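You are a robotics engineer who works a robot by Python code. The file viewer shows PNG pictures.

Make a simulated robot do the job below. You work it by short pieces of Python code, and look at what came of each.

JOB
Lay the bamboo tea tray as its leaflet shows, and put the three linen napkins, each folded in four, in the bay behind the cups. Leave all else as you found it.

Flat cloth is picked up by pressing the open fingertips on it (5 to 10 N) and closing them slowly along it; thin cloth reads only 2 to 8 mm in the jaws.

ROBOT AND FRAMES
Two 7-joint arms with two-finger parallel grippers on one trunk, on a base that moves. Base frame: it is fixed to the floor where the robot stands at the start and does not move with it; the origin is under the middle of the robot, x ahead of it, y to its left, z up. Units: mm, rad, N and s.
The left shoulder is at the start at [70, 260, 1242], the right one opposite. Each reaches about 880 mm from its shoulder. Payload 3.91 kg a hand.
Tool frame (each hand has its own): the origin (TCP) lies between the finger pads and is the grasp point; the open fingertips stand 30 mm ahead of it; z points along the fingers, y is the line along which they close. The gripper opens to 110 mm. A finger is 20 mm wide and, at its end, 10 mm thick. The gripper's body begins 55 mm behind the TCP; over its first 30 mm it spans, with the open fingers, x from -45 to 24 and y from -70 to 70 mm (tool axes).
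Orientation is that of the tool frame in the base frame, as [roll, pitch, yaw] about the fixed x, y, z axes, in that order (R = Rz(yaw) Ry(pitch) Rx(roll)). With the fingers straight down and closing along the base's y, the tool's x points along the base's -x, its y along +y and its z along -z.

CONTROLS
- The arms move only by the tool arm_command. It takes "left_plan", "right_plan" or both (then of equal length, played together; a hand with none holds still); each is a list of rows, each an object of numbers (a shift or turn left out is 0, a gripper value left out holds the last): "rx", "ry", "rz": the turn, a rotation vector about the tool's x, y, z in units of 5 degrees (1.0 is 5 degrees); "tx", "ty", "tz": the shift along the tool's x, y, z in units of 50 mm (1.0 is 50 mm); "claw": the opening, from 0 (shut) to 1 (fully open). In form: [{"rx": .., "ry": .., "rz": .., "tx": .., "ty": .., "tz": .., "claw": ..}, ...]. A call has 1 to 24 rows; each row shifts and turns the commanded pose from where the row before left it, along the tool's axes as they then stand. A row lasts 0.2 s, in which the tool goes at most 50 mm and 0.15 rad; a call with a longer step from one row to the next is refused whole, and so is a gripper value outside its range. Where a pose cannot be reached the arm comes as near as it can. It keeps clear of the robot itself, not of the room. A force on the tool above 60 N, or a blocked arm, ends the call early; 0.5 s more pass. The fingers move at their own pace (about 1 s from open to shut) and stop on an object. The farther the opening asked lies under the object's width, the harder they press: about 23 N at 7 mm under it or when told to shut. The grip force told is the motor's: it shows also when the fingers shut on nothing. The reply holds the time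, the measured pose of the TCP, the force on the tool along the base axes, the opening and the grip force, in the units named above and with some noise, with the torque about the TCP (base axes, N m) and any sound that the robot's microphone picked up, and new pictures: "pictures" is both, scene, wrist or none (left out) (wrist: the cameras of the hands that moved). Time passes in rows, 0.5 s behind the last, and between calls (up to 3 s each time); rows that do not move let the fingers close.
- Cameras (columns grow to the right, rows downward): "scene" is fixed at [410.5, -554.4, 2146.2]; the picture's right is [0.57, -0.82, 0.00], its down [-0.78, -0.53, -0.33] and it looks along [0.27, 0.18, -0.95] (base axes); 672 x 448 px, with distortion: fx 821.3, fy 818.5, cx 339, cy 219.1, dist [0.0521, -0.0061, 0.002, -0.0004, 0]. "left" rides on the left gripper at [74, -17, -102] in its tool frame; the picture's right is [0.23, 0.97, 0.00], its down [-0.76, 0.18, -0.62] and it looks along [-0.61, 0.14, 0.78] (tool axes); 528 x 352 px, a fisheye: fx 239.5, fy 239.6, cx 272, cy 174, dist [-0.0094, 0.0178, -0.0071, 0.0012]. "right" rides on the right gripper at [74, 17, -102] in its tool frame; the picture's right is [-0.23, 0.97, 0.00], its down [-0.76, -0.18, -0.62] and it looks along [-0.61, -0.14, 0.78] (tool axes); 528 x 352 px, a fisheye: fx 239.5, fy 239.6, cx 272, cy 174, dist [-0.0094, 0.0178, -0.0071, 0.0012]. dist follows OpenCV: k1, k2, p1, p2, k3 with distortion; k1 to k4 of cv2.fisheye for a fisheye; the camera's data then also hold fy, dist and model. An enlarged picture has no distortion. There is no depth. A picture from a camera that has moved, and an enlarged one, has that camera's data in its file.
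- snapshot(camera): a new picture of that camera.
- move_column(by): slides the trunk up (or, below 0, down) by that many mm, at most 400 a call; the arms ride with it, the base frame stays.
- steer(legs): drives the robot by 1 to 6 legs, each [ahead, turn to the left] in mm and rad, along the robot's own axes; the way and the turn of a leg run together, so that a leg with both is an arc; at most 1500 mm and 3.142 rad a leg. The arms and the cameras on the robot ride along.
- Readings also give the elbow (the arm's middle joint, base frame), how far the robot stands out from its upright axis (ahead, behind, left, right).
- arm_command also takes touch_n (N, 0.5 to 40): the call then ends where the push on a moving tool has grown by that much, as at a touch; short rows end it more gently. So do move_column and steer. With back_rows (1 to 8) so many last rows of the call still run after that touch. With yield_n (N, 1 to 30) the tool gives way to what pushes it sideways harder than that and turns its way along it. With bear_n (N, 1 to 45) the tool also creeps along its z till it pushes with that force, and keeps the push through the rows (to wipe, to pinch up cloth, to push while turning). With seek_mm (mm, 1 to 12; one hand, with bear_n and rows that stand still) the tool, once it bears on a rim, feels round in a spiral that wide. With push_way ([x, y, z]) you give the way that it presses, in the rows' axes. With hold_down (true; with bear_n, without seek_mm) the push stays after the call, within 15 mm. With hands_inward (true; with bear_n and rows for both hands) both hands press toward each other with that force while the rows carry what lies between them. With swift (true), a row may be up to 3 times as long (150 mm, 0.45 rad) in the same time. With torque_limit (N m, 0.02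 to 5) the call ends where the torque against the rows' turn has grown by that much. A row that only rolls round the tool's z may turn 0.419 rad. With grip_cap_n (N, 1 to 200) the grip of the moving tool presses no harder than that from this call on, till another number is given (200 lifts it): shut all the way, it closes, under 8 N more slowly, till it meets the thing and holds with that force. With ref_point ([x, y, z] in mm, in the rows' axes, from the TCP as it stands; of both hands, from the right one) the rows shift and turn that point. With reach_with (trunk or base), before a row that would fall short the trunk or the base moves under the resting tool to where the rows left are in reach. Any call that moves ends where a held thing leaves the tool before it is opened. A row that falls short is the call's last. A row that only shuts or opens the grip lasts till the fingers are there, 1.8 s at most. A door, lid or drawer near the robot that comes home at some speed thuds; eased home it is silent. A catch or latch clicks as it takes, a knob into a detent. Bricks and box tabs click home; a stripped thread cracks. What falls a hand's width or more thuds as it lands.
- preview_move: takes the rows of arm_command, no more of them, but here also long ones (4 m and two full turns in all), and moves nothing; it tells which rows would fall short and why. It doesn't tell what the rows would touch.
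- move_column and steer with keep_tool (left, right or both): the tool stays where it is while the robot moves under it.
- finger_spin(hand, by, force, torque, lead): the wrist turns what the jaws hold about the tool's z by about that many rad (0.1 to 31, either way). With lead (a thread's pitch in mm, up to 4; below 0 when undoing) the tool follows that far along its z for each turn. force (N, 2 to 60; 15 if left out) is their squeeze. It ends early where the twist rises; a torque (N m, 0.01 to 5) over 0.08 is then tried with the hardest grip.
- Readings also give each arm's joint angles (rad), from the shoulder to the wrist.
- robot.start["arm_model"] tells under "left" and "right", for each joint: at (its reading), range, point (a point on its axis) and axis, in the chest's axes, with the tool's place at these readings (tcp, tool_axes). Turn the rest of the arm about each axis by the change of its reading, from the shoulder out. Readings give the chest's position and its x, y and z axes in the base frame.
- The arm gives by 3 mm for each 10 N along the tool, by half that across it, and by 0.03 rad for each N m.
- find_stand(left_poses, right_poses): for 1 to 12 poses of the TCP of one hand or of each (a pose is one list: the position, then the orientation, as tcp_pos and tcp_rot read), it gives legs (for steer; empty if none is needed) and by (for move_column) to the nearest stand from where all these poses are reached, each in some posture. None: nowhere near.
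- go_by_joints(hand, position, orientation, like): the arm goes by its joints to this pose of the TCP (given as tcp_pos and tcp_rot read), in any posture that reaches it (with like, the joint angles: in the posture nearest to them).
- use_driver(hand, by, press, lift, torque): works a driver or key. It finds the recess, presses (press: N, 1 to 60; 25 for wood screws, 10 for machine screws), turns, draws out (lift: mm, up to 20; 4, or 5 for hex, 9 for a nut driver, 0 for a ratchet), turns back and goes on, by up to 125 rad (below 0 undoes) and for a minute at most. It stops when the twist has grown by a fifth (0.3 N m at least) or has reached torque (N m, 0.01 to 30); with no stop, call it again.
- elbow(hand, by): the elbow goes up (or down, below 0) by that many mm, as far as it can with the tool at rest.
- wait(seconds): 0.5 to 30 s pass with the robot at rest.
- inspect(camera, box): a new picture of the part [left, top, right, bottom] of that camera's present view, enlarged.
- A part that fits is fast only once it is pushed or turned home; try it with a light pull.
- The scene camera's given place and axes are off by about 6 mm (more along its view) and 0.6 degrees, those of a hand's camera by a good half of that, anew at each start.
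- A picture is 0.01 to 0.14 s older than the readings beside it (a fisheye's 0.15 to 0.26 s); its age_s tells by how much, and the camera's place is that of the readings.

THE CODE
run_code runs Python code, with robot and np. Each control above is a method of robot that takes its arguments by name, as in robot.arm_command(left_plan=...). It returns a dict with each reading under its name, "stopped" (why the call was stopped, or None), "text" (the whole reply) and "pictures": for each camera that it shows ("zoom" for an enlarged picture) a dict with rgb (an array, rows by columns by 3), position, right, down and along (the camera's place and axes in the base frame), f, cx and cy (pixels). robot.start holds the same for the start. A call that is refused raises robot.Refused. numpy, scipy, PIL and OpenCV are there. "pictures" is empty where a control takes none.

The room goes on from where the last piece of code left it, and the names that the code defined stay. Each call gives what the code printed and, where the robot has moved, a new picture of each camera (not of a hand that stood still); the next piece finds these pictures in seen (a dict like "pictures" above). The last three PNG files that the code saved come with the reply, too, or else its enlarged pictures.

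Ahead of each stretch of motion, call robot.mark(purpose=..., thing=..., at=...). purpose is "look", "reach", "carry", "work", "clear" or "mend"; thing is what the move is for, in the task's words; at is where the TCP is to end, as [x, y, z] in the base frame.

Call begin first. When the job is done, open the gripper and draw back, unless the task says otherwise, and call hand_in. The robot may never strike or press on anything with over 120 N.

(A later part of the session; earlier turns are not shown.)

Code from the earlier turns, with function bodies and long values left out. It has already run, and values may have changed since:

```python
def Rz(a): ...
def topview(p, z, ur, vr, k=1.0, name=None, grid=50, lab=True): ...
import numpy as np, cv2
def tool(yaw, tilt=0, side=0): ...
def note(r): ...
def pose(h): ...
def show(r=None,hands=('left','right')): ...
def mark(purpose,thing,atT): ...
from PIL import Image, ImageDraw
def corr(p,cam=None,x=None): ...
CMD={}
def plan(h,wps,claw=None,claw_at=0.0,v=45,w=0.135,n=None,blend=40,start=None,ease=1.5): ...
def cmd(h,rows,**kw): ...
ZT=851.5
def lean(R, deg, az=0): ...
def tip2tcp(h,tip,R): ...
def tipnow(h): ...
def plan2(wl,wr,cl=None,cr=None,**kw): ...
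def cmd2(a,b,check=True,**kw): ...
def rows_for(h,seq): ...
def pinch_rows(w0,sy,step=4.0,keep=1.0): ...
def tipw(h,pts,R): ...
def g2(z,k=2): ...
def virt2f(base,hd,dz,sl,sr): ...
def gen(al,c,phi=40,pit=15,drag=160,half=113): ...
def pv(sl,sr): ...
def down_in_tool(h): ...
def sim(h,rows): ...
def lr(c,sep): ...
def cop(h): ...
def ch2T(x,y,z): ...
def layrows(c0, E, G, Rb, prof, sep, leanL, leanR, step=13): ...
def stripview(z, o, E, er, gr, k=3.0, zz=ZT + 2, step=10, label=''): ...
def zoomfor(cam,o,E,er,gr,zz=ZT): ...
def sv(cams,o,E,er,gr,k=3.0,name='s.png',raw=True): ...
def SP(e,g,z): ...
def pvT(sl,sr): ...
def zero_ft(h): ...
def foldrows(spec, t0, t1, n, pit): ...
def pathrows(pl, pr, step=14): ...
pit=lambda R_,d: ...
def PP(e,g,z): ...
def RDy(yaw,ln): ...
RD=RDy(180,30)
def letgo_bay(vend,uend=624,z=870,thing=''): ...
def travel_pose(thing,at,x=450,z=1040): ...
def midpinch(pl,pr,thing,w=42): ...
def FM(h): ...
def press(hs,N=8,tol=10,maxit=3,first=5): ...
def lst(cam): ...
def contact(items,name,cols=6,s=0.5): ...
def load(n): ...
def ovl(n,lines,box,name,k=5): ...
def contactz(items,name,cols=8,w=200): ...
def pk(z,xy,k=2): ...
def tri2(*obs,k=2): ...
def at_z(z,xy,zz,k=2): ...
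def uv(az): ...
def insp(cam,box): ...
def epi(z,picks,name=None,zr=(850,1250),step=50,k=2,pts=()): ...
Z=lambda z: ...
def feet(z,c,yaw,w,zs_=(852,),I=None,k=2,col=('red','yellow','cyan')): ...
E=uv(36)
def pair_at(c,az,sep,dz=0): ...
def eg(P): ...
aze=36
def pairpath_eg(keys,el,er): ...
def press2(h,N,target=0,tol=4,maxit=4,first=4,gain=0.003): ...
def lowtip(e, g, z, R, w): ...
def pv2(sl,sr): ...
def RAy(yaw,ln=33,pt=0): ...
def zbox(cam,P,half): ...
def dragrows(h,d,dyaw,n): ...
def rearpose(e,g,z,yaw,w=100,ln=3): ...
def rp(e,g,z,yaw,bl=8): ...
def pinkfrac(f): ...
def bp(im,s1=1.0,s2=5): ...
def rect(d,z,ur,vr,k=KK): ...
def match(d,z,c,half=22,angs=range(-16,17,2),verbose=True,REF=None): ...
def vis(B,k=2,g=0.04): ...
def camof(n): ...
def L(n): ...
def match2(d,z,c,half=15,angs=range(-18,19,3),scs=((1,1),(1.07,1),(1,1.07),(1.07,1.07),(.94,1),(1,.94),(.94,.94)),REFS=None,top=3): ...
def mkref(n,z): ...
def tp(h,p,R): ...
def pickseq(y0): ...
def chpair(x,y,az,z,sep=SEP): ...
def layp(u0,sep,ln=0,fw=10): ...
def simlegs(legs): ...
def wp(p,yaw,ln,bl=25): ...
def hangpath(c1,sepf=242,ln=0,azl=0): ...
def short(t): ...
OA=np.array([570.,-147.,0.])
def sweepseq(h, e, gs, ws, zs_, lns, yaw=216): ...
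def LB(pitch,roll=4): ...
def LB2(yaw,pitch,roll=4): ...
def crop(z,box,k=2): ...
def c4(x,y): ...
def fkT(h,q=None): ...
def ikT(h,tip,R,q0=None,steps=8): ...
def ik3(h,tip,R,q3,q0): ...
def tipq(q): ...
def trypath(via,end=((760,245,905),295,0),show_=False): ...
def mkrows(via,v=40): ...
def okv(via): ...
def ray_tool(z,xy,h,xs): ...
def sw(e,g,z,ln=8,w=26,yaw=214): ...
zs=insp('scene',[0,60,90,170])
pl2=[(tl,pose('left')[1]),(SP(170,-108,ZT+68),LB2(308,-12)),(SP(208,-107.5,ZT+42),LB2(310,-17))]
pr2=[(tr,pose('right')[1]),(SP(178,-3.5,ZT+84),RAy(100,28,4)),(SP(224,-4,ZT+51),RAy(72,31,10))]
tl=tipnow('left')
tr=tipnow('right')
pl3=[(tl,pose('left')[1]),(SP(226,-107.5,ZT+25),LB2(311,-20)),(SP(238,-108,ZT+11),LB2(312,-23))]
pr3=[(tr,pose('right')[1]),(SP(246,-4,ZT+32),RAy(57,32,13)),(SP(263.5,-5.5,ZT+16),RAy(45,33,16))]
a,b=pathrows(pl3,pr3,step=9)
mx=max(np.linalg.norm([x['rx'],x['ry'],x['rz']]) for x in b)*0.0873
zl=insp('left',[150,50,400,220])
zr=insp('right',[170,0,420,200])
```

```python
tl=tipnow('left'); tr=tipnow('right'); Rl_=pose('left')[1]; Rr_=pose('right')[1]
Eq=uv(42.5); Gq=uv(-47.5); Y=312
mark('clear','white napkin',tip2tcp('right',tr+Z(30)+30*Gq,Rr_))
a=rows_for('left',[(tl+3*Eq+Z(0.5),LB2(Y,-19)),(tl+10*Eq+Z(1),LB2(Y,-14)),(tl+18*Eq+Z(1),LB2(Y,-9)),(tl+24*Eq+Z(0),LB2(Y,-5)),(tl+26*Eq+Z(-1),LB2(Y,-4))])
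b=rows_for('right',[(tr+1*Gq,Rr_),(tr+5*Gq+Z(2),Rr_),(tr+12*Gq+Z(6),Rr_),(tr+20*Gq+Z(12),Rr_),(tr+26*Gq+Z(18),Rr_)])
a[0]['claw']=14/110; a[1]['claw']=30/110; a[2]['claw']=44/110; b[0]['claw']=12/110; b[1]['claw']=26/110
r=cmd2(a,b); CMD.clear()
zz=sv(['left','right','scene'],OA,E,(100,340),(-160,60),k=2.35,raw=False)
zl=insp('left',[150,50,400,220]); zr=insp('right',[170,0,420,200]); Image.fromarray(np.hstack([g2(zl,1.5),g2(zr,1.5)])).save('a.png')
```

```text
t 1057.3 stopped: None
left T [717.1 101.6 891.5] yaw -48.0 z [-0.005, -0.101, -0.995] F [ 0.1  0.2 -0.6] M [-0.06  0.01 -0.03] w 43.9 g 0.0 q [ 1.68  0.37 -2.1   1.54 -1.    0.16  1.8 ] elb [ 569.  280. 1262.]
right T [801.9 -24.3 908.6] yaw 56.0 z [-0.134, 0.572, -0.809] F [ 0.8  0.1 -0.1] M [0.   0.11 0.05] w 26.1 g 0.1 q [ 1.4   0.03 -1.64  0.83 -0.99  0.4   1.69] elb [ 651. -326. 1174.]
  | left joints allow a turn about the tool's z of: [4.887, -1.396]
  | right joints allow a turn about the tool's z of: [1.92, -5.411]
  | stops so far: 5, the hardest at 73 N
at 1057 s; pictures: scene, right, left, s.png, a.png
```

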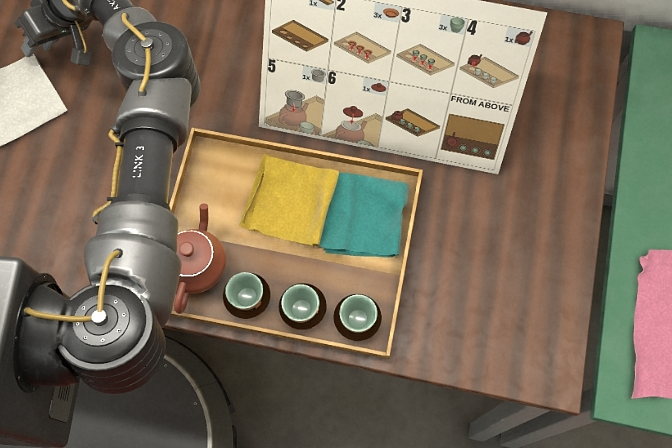

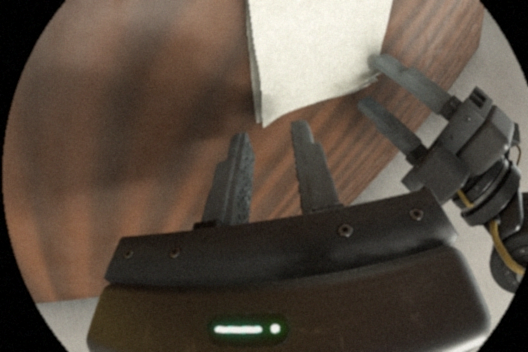

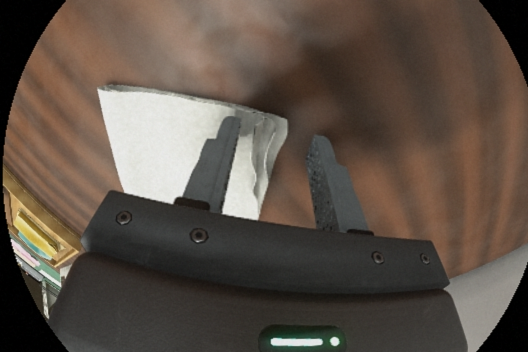

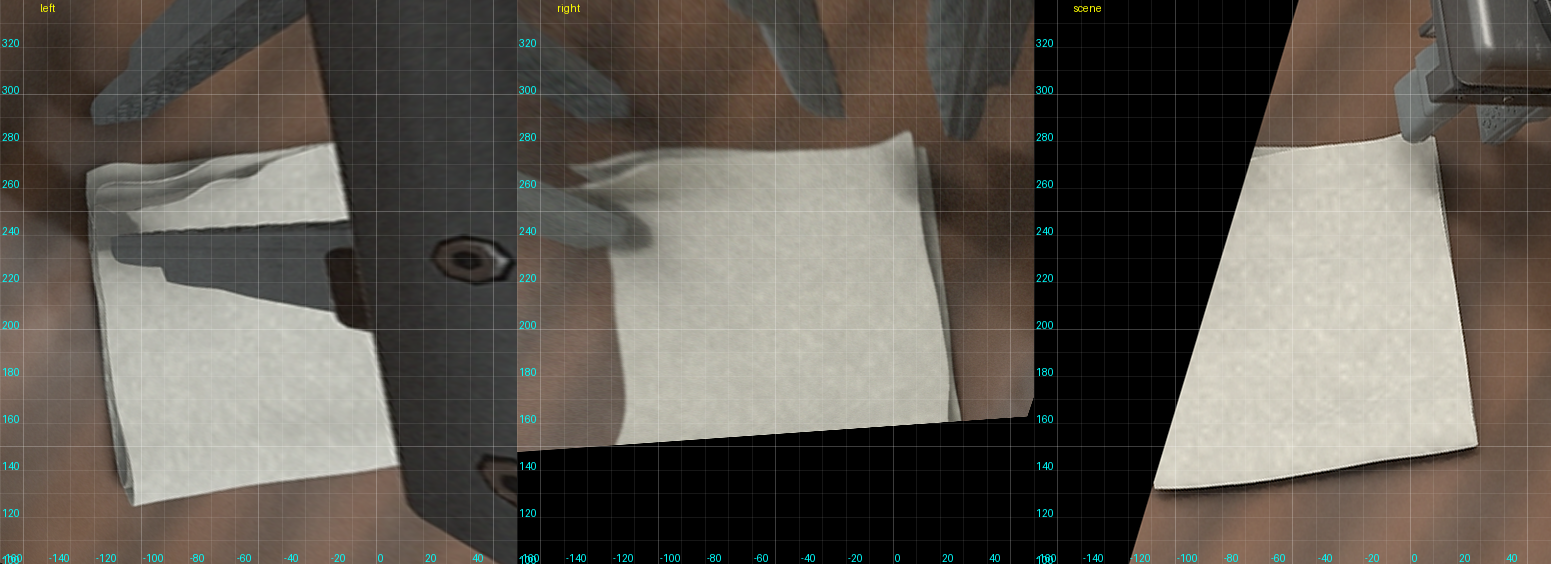

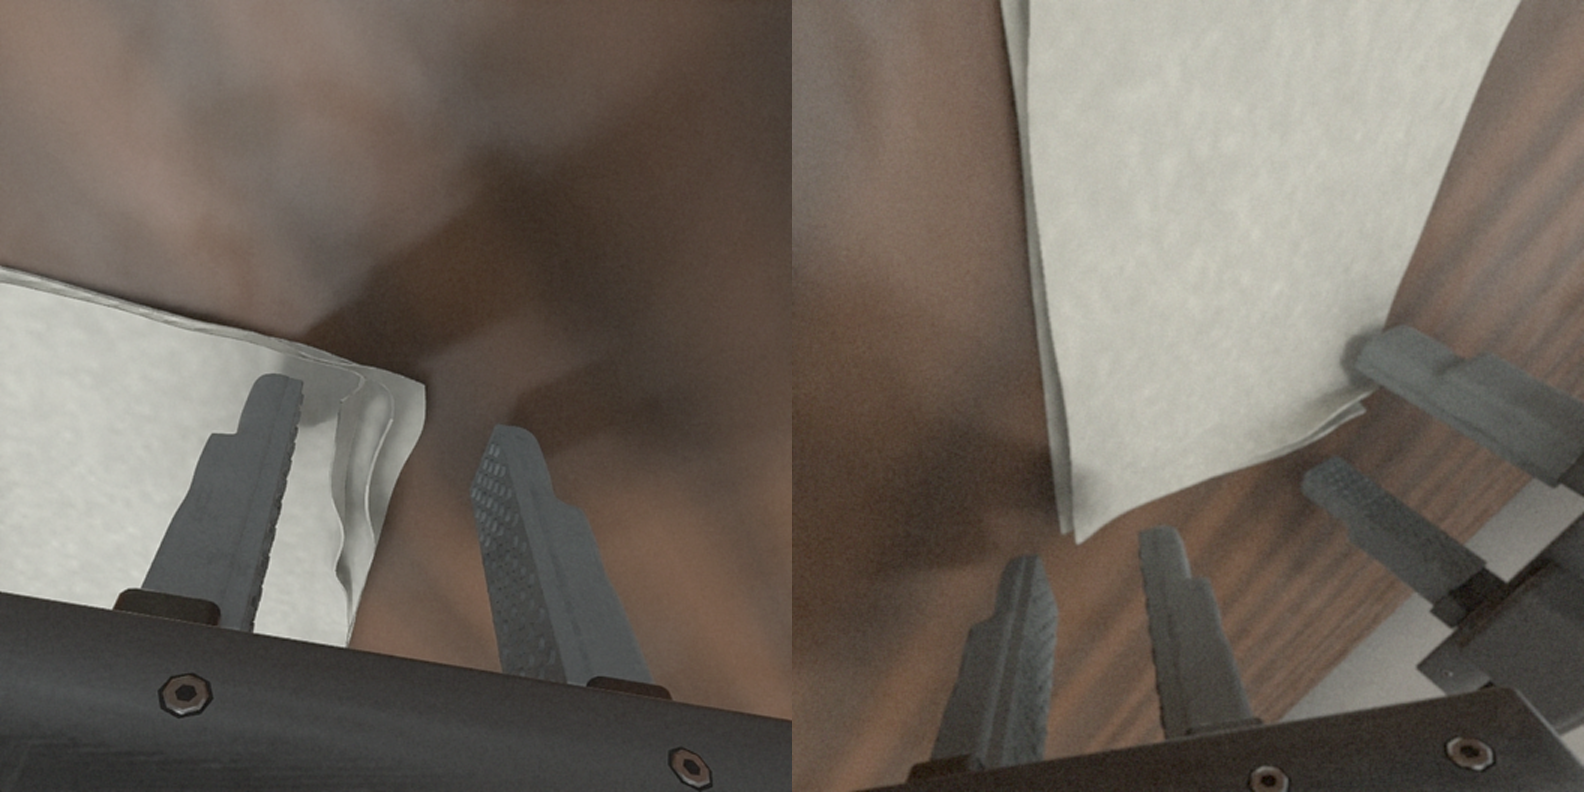

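```python
tl=tipnow('left'); tr=tipnow('right'); Rl_=pose('left')[1]; Rr_=pose('right')[1]
azp=aze+8; EP=uv(azp); GP=uv(azp-90); OP=SP(137.5,-40,0); print(OP)
RG=lean(tool(azp+90),3.5,azp)
Rs=LB2(313,2,2)
wl=[(tip2tcp('left',np.r_[(tl+4*Eq+3*Gq)[:2],857.3],Rs),Rs,3),(tip2tcp('left',np.r_[(tl+36*Eq+3*Gq)[:2],856.8],Rs),Rs,8),(tip2tcp('left',np.r_[(tl+50*Eq)[:2],885],Rs),Rs,15),(tip2tcp('left',(755,175,930),tool(300)),tool(300))]
Rm=lean(tool(100),15,126)
wr=[(tip2tcp('right',SP(228,35,915),Rm),Rm,30),(tip2tcp('right',PP(9,22,908),RG),RG,20),(tip2tcp('right',PP(10,0,888),RG),RG)]
a,b=plan2(wl,wr,cr=30,v=12); t=robot.preview_move(left_plan=a,right_plan=b)['text']; print(len(a),t[:400])
print(np.c_[sim('left',a),sim('right',b)].round())
if 'every row' in t:
    mark('reach','white napkin',tip2tcp('right',PP(10,0,853),RG)); r=cmd2(a,b); zero_ft('right')
    zz=sv(['left','right','scene'],OA,E,(100,340),(-160,60),k=2.35,raw=False)
    z2=zbox('right',PP(30,0,856),100); feet(z2,PP(10,0,0),azp+90,30,zs_=(852,864)).save('a.png')
    z3=zbox('left',SP(250,-100,856),50); Image.fromarray(g2(z3,1.5)).save('b.png')
```

```text
[657.73 -33.82   0.  ]
19 every row is in reach
[[720.  98. 860. 796.  -9. 887.]
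 [724. 100. 857. 793. -13. 891.]
 [730. 105. 857. 789. -18. 895.]
 [735. 110. 857. 786. -23. 899.]
 [741. 115. 857. 782. -27. 902.]
 [746. 120. 859. 778. -32. 905.]
 [749. 124. 865. 773. -36. 908.]
 [751. 126. 872. 766. -39. 911.]
 [753. 130. 879. 755. -41. 913.]
 [754. 133. 885. 744. -42. 913.]
 [755. 138. 891. 733. -43. 912.]
 [755. 143. 897. 721. -43. 911.]
 [755. 148. 902. 710. -43. 910.]
 [755. 154. 908. 699. -43. 909.]
 [755. 159. 913. 689. -43. 908.]
 [755. 164. 919. 679. -39. 903.]
 [755. 169. 924. 671. -34. 896.]
 [755. 173. 928. 667. -29. 891.]
 [755. 175. 930. 665. -27. 888.]]
t 1061.5 stopped: None
left T [754.5 175.7 959.5] yaw -59.9 z [0.002, 0.004, -1.0] F [ 0.   0.3 -0.8] M [-0.06 -0.01 -0.03] w 43.9 g 0.0 q [ 1.83  0.38 -2.18  1.41 -1.1   0.31  1.44] elb [ 559.  284. 1314.]
right T [663.5 -28.9 917.5] yaw 133.6 z [0.044, 0.042, -0.998] F [ 0.5  0.1 -0.6] M [-0.01  0.07 -0.01] w 30.1 g 0.2 q [ 1.74 -0.18 -2.06  1.49 -1.04  0.16  1.04] elb [ 633. -253. 1286.]
  | left joints allow a turn about the tool's z of: [4.538, -1.745]
  | right joints allow a turn about the tool's z of: [2.094, -2.793]
  | stops so far: 5, the hardest at 73 N
at 1062 s; pictures: scene, right, left, s.png, a.png, b.png
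```

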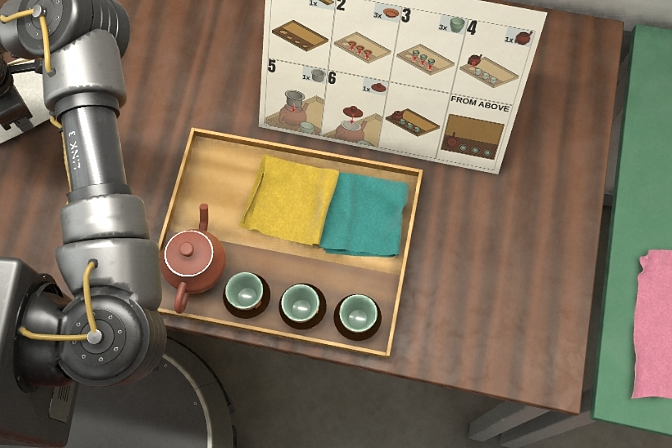

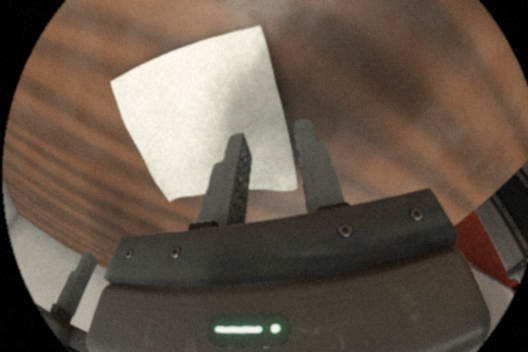

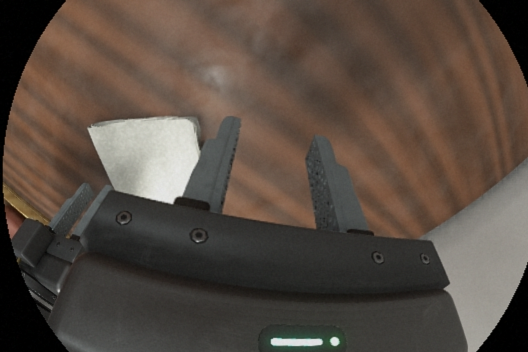

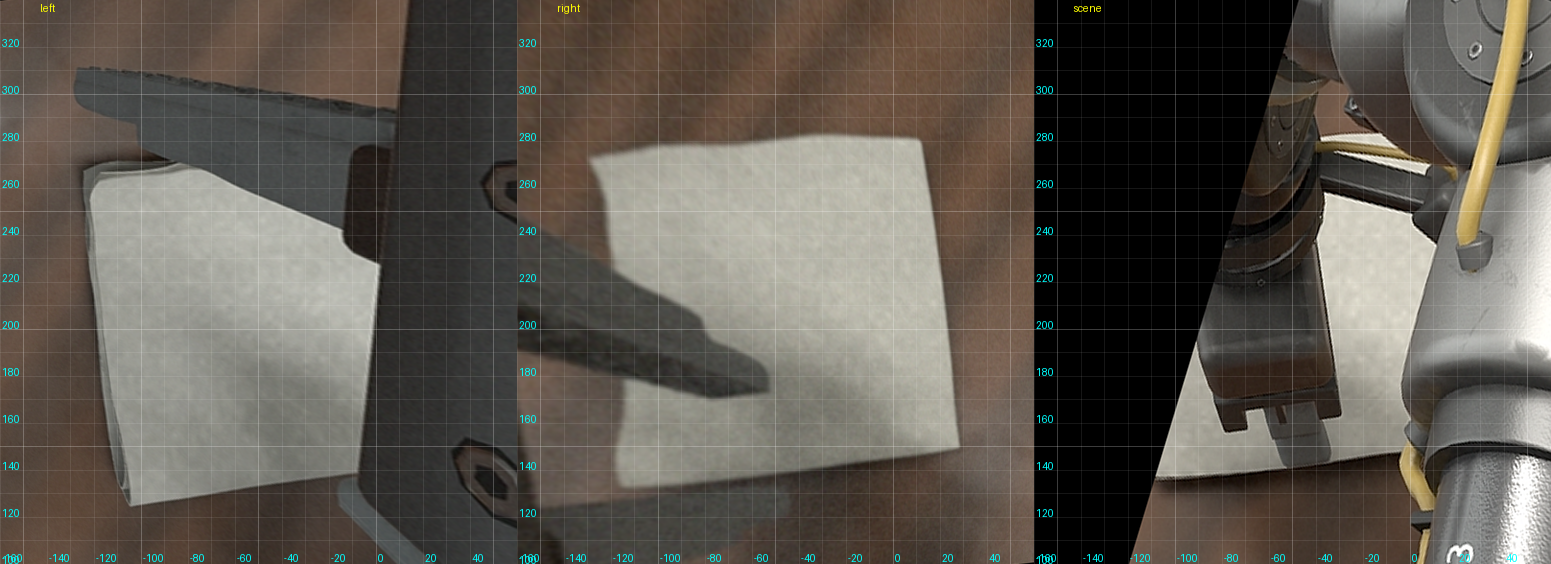

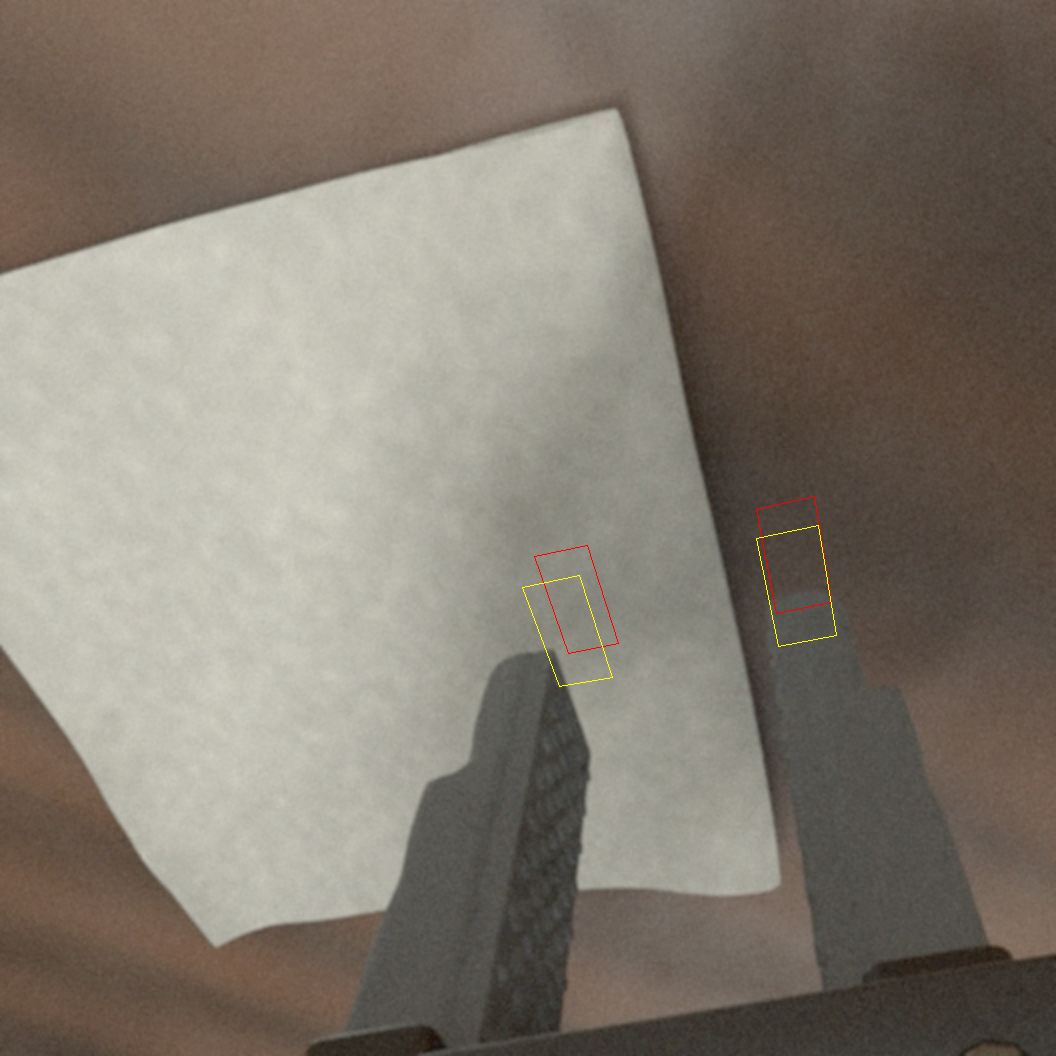

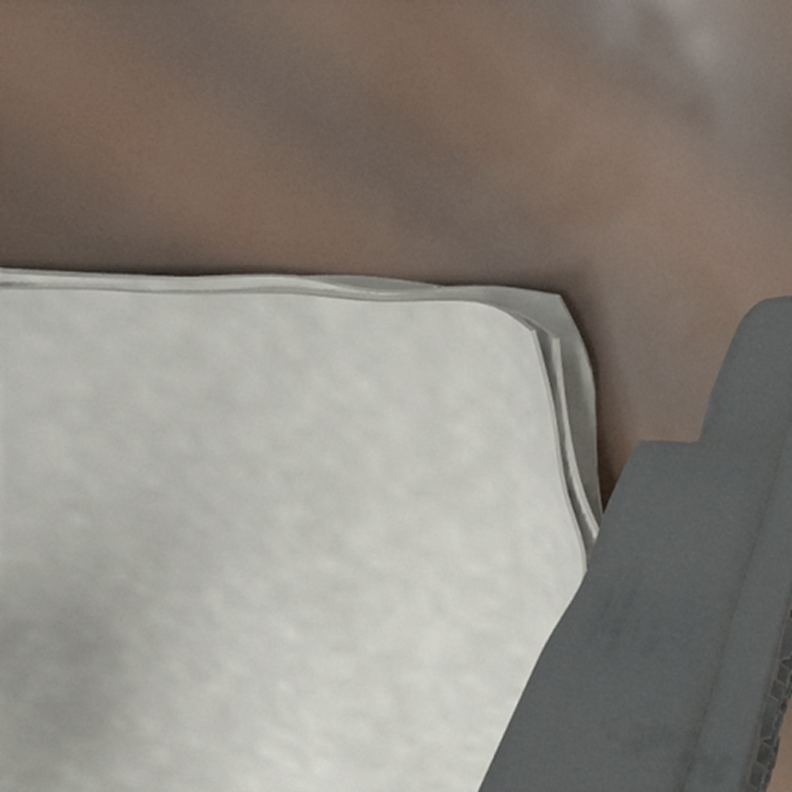

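```python
wr=tipw('right',[PP(10.5,0,858)],RG)
r=cmd('right',plan('right',wr,v=14)); zero_ft('right')
mark('work','white napkin',tip2tcp('right',PP(24,0,853),RG))
r=press2('right',6,target=0,tol=13,maxit=1,first=4); print(tipnow('right'))
r=note(robot.arm_command(right_plan=pinch_rows(30,-1),bear_n=6)); CMD.pop('right',None); show(r,['right']); print(tipnow('right'))
z2=zbox('right',PP(35,0,856),110); Image.fromarray(g2(z2,1.6)).save('a.png'); z3=zbox('left',PP(60,0,856),70); Image.fromarray(g2(z3,1.6)).save('b.png')
z1=zbox('scene',(620,-490,860),85); topview(corr(z1),862,(500,730),(-720,-300),k=2.5,name='c.png',grid=20)
```

```text
17.5 5.3 | 5.0 6.0 | 
[665.25 -25.86 851.95]
t 1066.6 stopped: None
right T [673.6 -19.  881.1] yaw 134.0 z [0.035, 0.044, -0.998] F [-0.3 -1.4  7.1] M [-0.03  0.08 -0.01] w 4.1 g 7.2 q [ 1.66 -0.22 -2.1   1.35 -1.01  0.16  0.96] elb [ 630. -239. 1254.]
  | right joints allow a turn about the tool's z of: [2.269, -4.189]
  | stops so far: 5, the hardest at 73 N
[674.7  -16.85 852.15]
at 1067 s; pictures: scene, right, a.png, b.png, c.png
```

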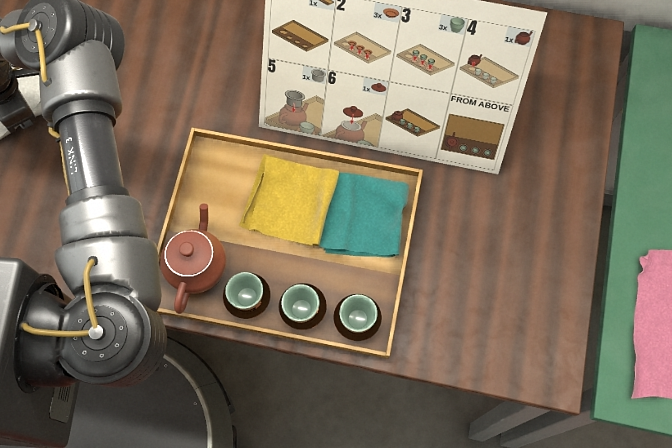

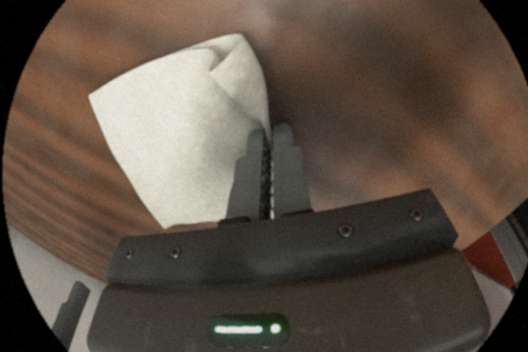

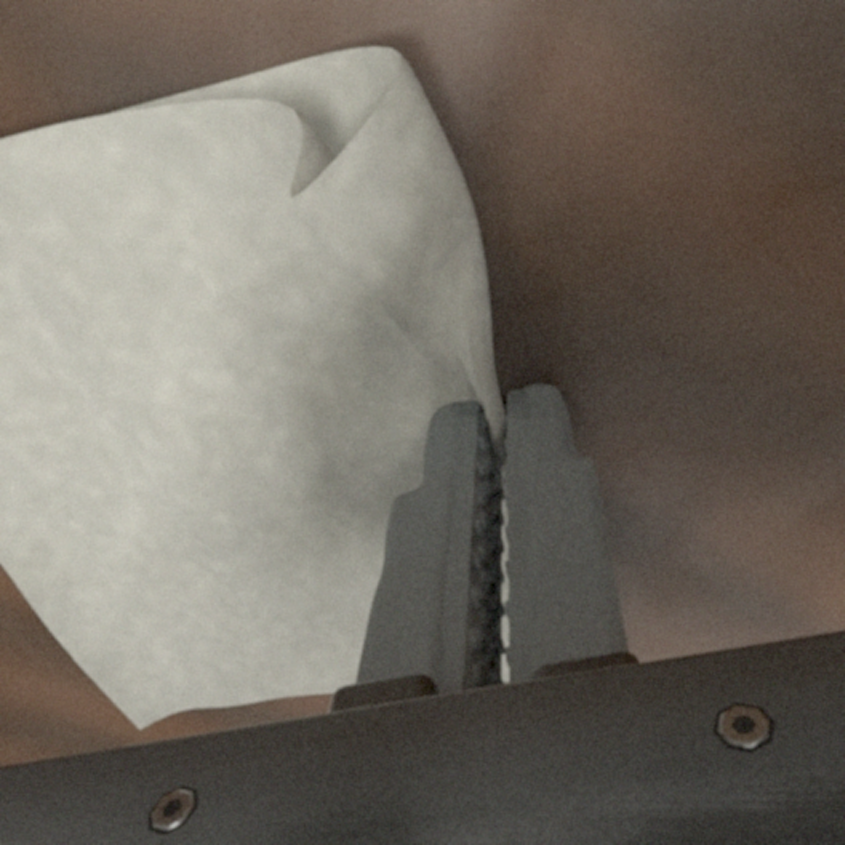

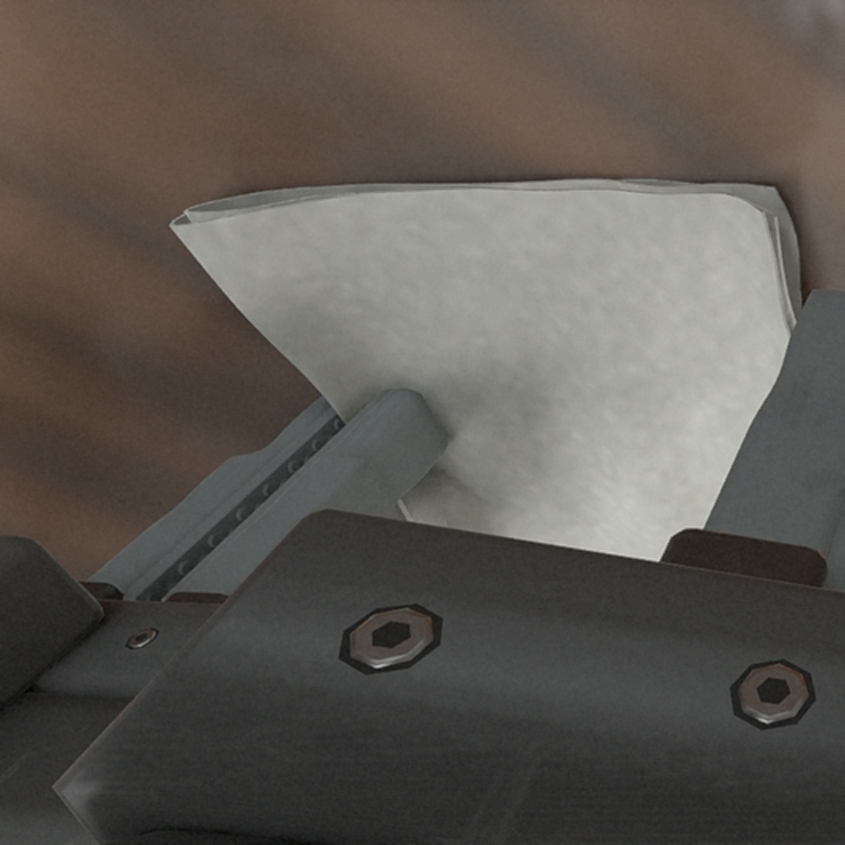

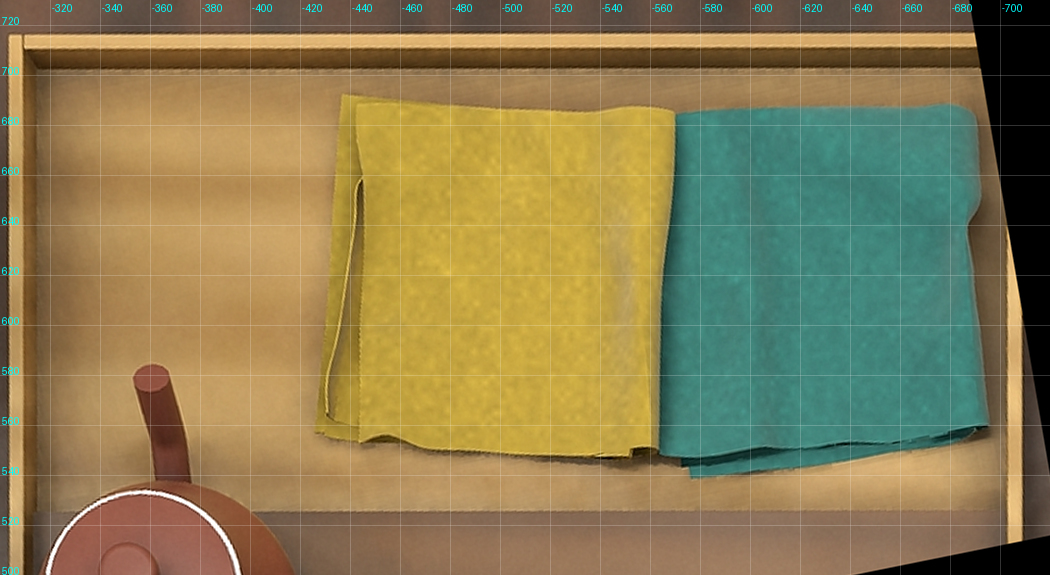

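```python
wr=[wp((666,-28,861),138,13,12),wp((634,-105,866),163,26,35),wp((621,-188,872),183,30,30),wp((628,-262,890),181,30)[:2]]
rows=plan('right',wr,v=17); t=robot.preview_move(right_plan=rows[:24])['text']; print(len(rows),t)
if 'every row' in t:
    mark('carry','white napkin',tip2tcp('right',(620,-442,874),RD)); r=cmd('right',rows); show(r,['right'])
    z1=zbox('scene',(631,-220,856),75); z2=zbox('right',(631,-200,856),130)
    Image.fromarray(g2(z2,1.5)).save('a.png'); topview(corr(z1),856,(520,740),(-330,-80),k=3,name='b.png',grid=20); topview(corr(z2),856,(520,740),(-330,-80),k=3,name='c.png',grid=20)
```

```text
18 every row is in reach
t 1070.7 stopped: None
right T [ 628.2 -277.4  912.1] yaw -179.2 z [-0.005, 0.502, -0.865] F [ 0.7 -0.2  0. ] M [0.01 0.1  0.02] w 3.8 g 6.9 q [ 1.67  0.82 -2.14  2.16 -0.59 -0.08 -0.28] elb [ 589. -616. 1250.]
  | right joints allow a turn about the tool's z of: [3.316, -2.793]
  | stops so far: 5, the hardest at 73 N
at 1071 s; pictures: scene, right, a.png, b.png, c.png
```

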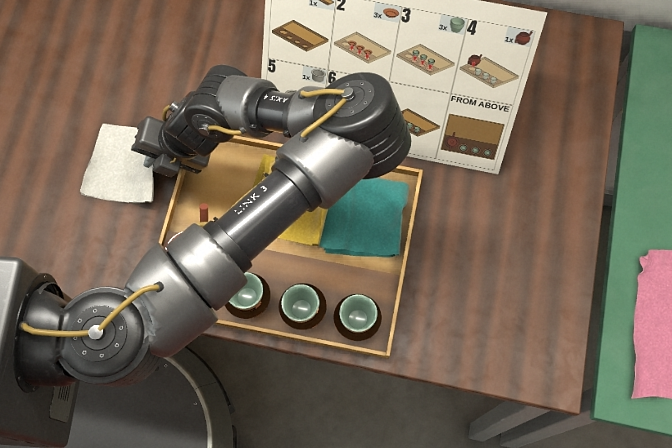

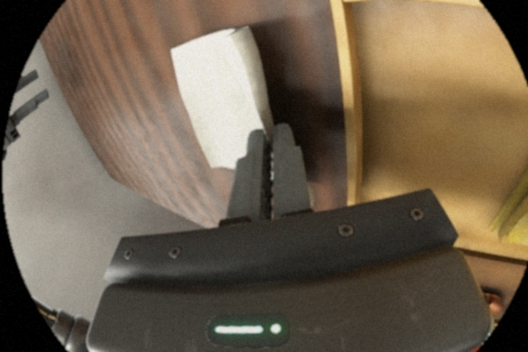

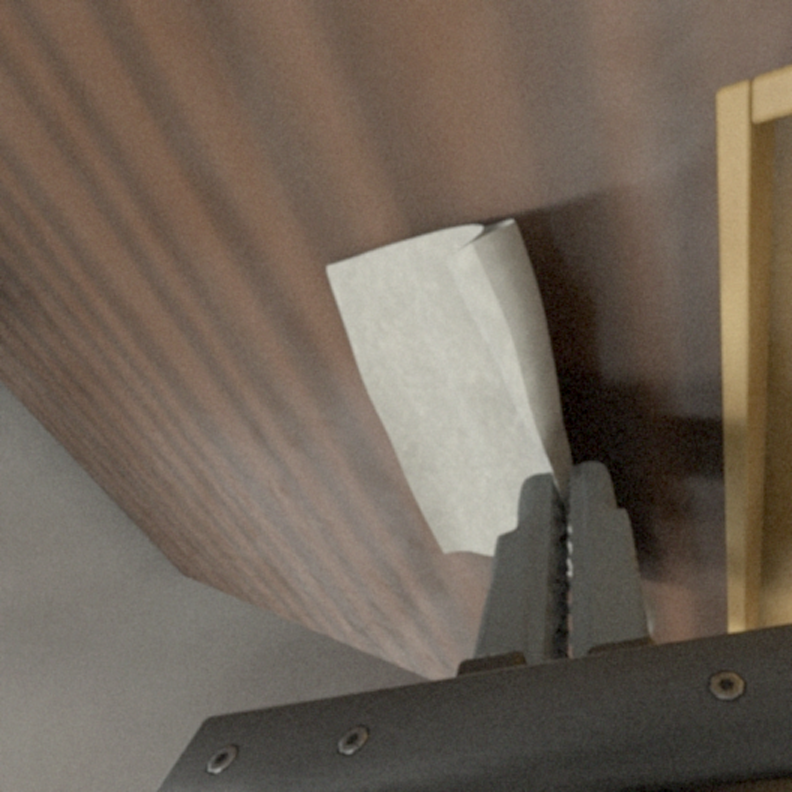

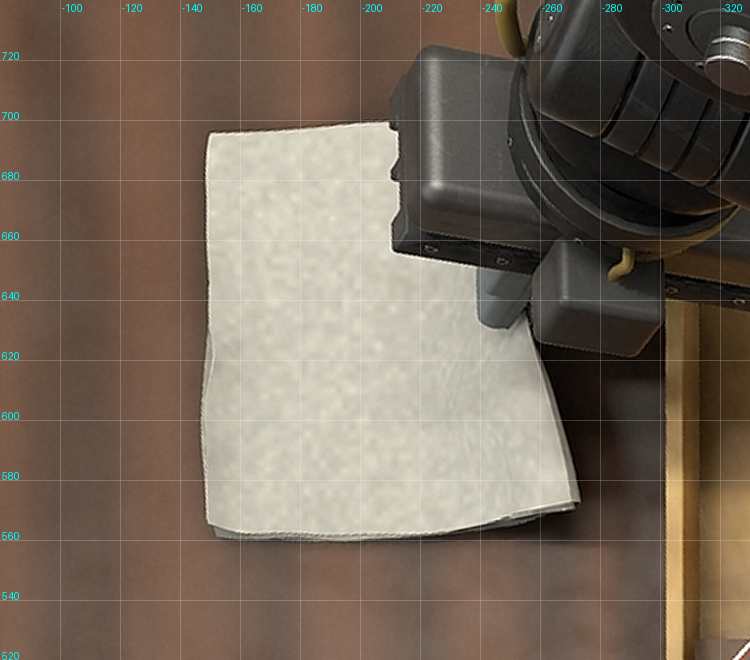

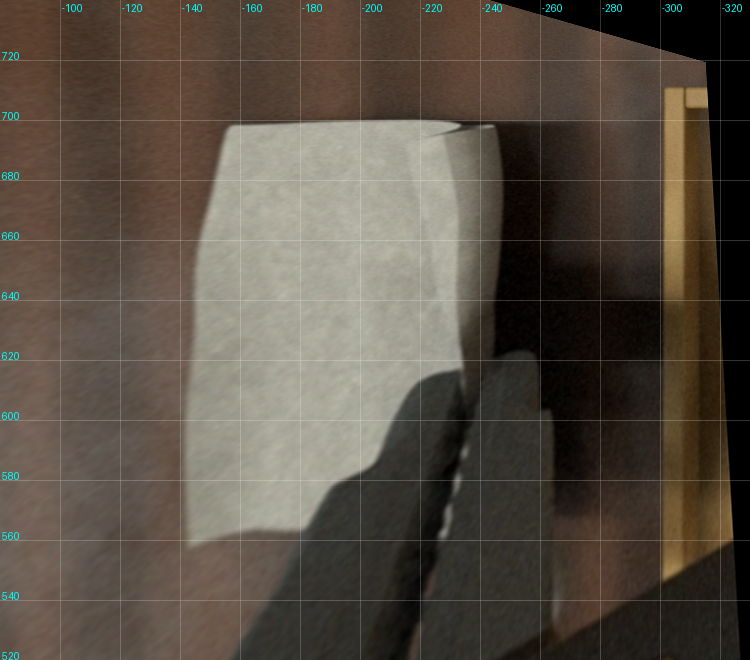

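```python
z2=insp('right',[205,5,275,75]); Image.fromarray(g2(z2,2)).save('a.png')
z3=zbox('left',(660,-230,865),30); Image.fromarray(g2(z3,2)).save('b.png')
z4=insp('right',[200,20,310,150]); Image.fromarray(g2(z4,2)).save('c.png')
```

```text
at 1071 s; pictures: a.png, b.png, c.png
```

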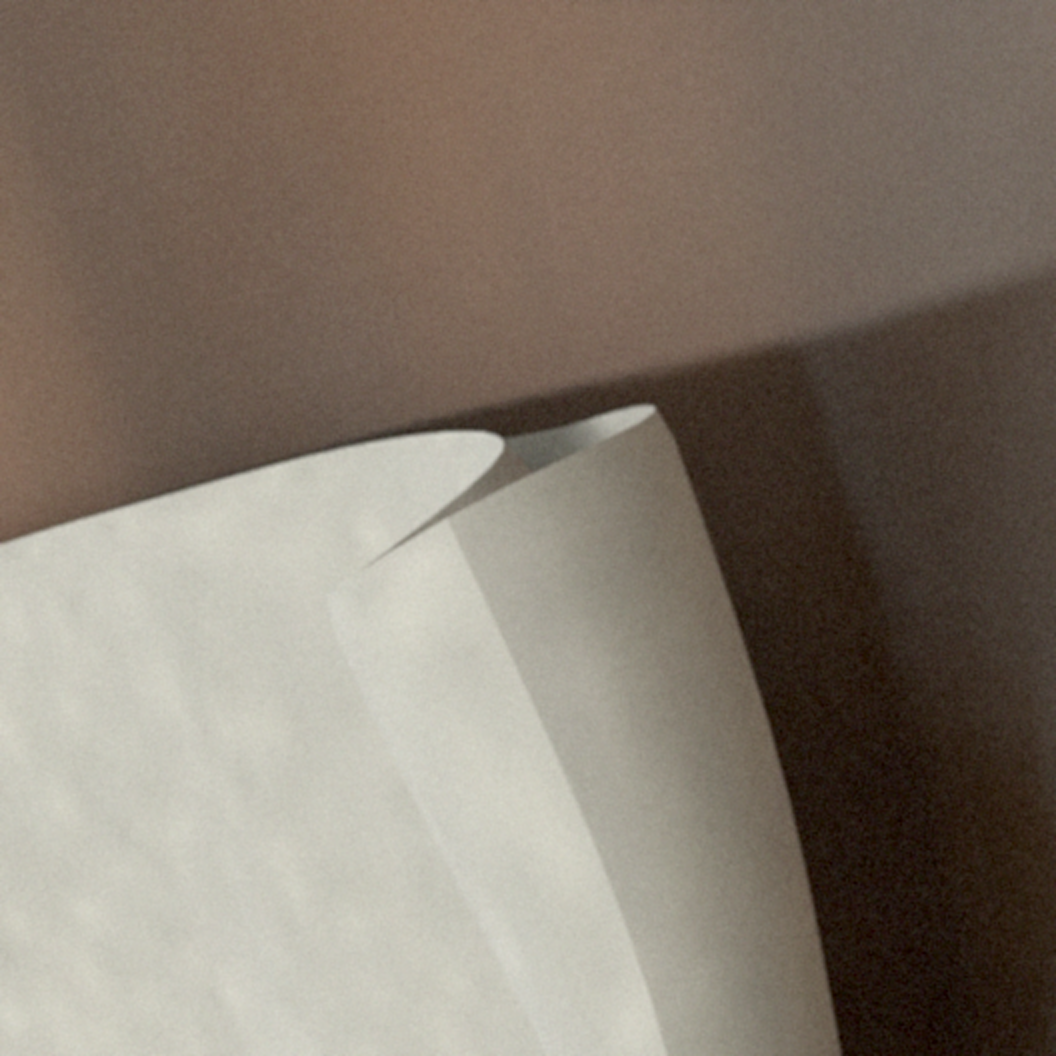

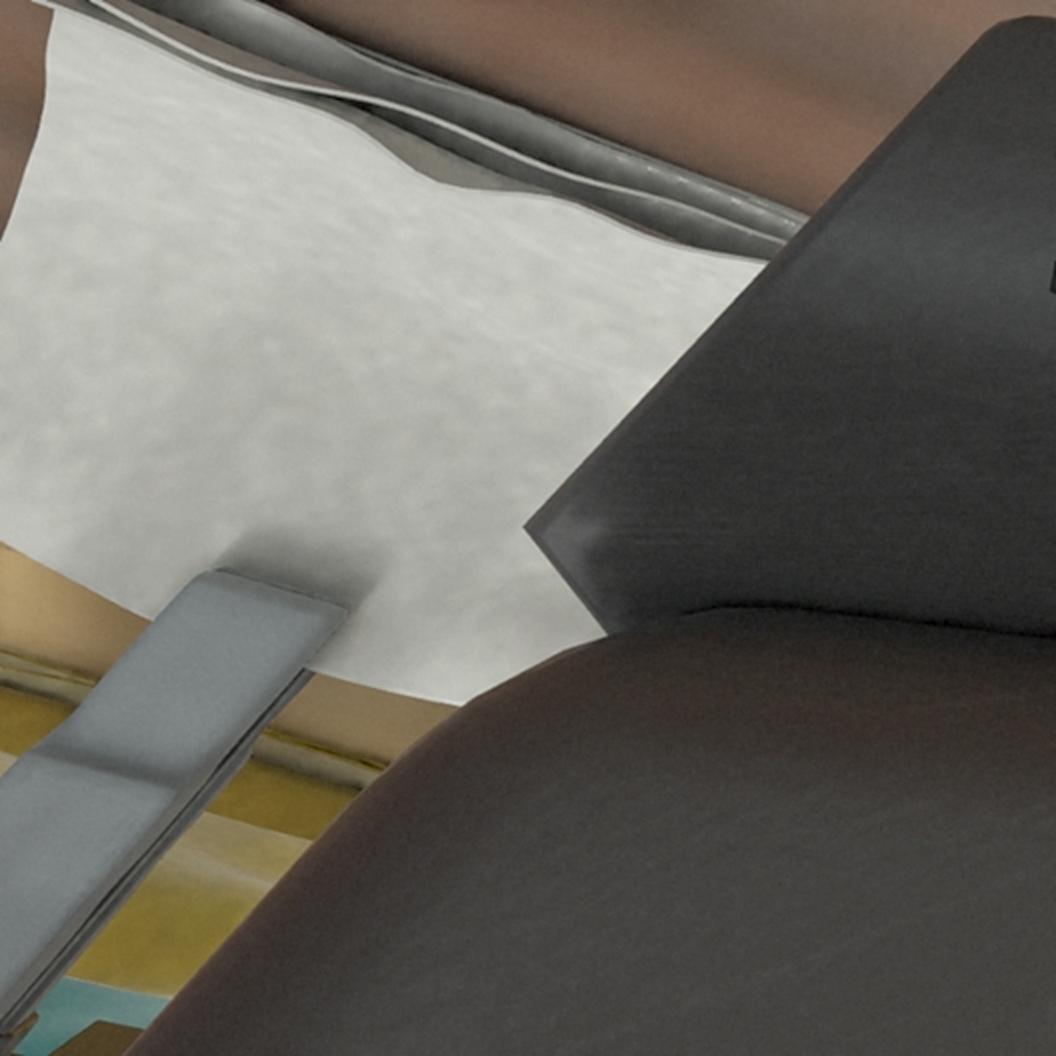

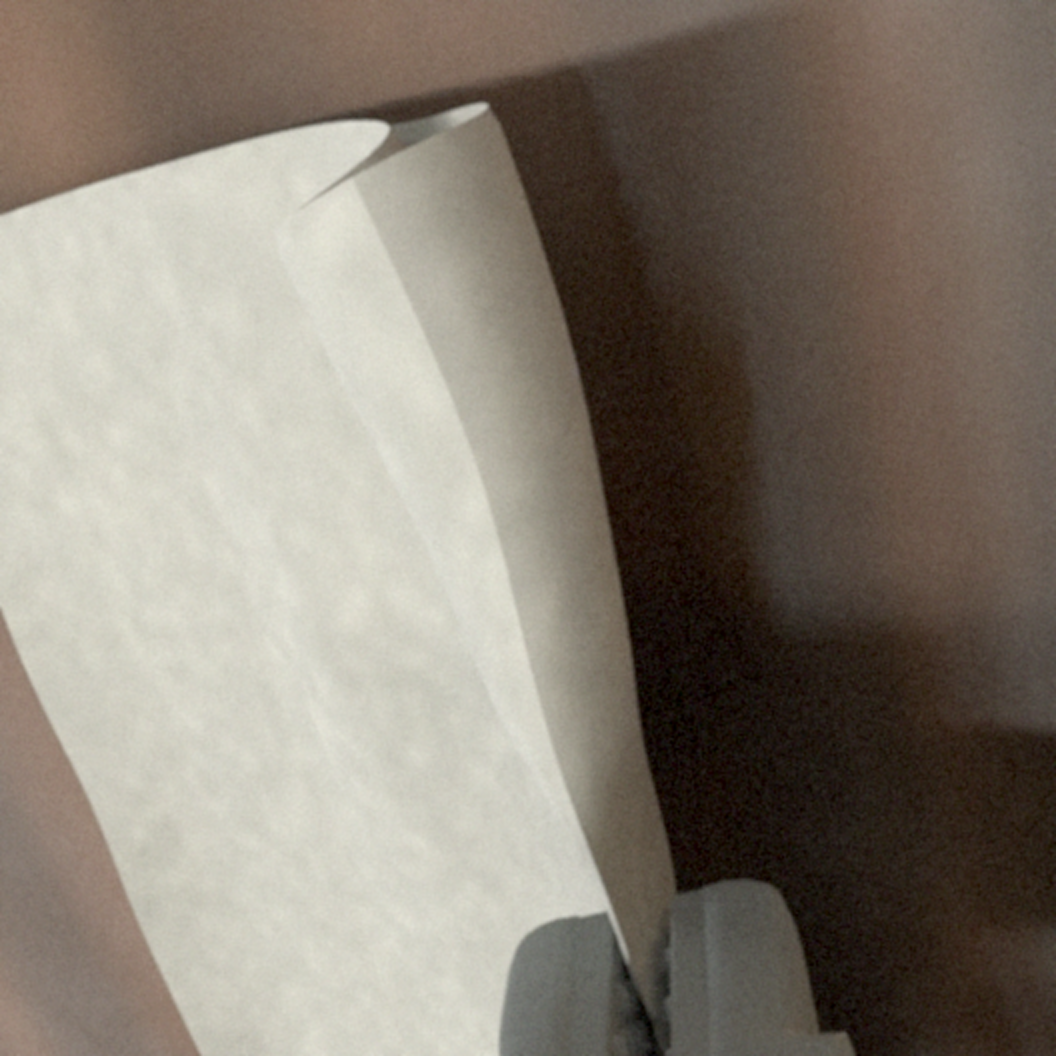

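```python
rest=[wp((627,-298,905),180,30),wp((626,-345,904),180,30),wp((625,-392,899),180,30)[:2]]
rows=plan('right',rest,v=16); print(len(rows))
r=cmd('right',rows); show(r,['right']); print(tipnow('right'))
z1=zbox('scene',(620,-350,870),85); z2=zbox('right',(620,-370,870),130)
Image.fromarray(g2(z2,1.5)).save('a.png'); topview(corr(z1),870,(500,730),(-560,-220),k=2.5,name='b.png',grid=20)
z3=zbox('left',(630,-330,870),30); Image.fromarray(g2(z3,1.5)).save('c.png')
```

```text
10
t 1073.1 stopped: None
right T [ 625.3 -408.1  924.4] yaw -179.6 z [-0.002, 0.502, -0.865] F [ 0.4  0.  -0.2] M [0.02 0.07 0.  ] w 3.8 g 7.0 q [ 1.74  1.18 -2.14  2.13 -0.74  0.13 -0.57] elb [ 488. -710. 1249.]
  | right joints allow a turn about the tool's z of: [3.491, -2.443]
  | stops so far: 5, the hardest at 73 N
[ 625.29 -392.22  899.45]
at 1073 s; pictures: scene, right, a.png, b.png, c.png
```

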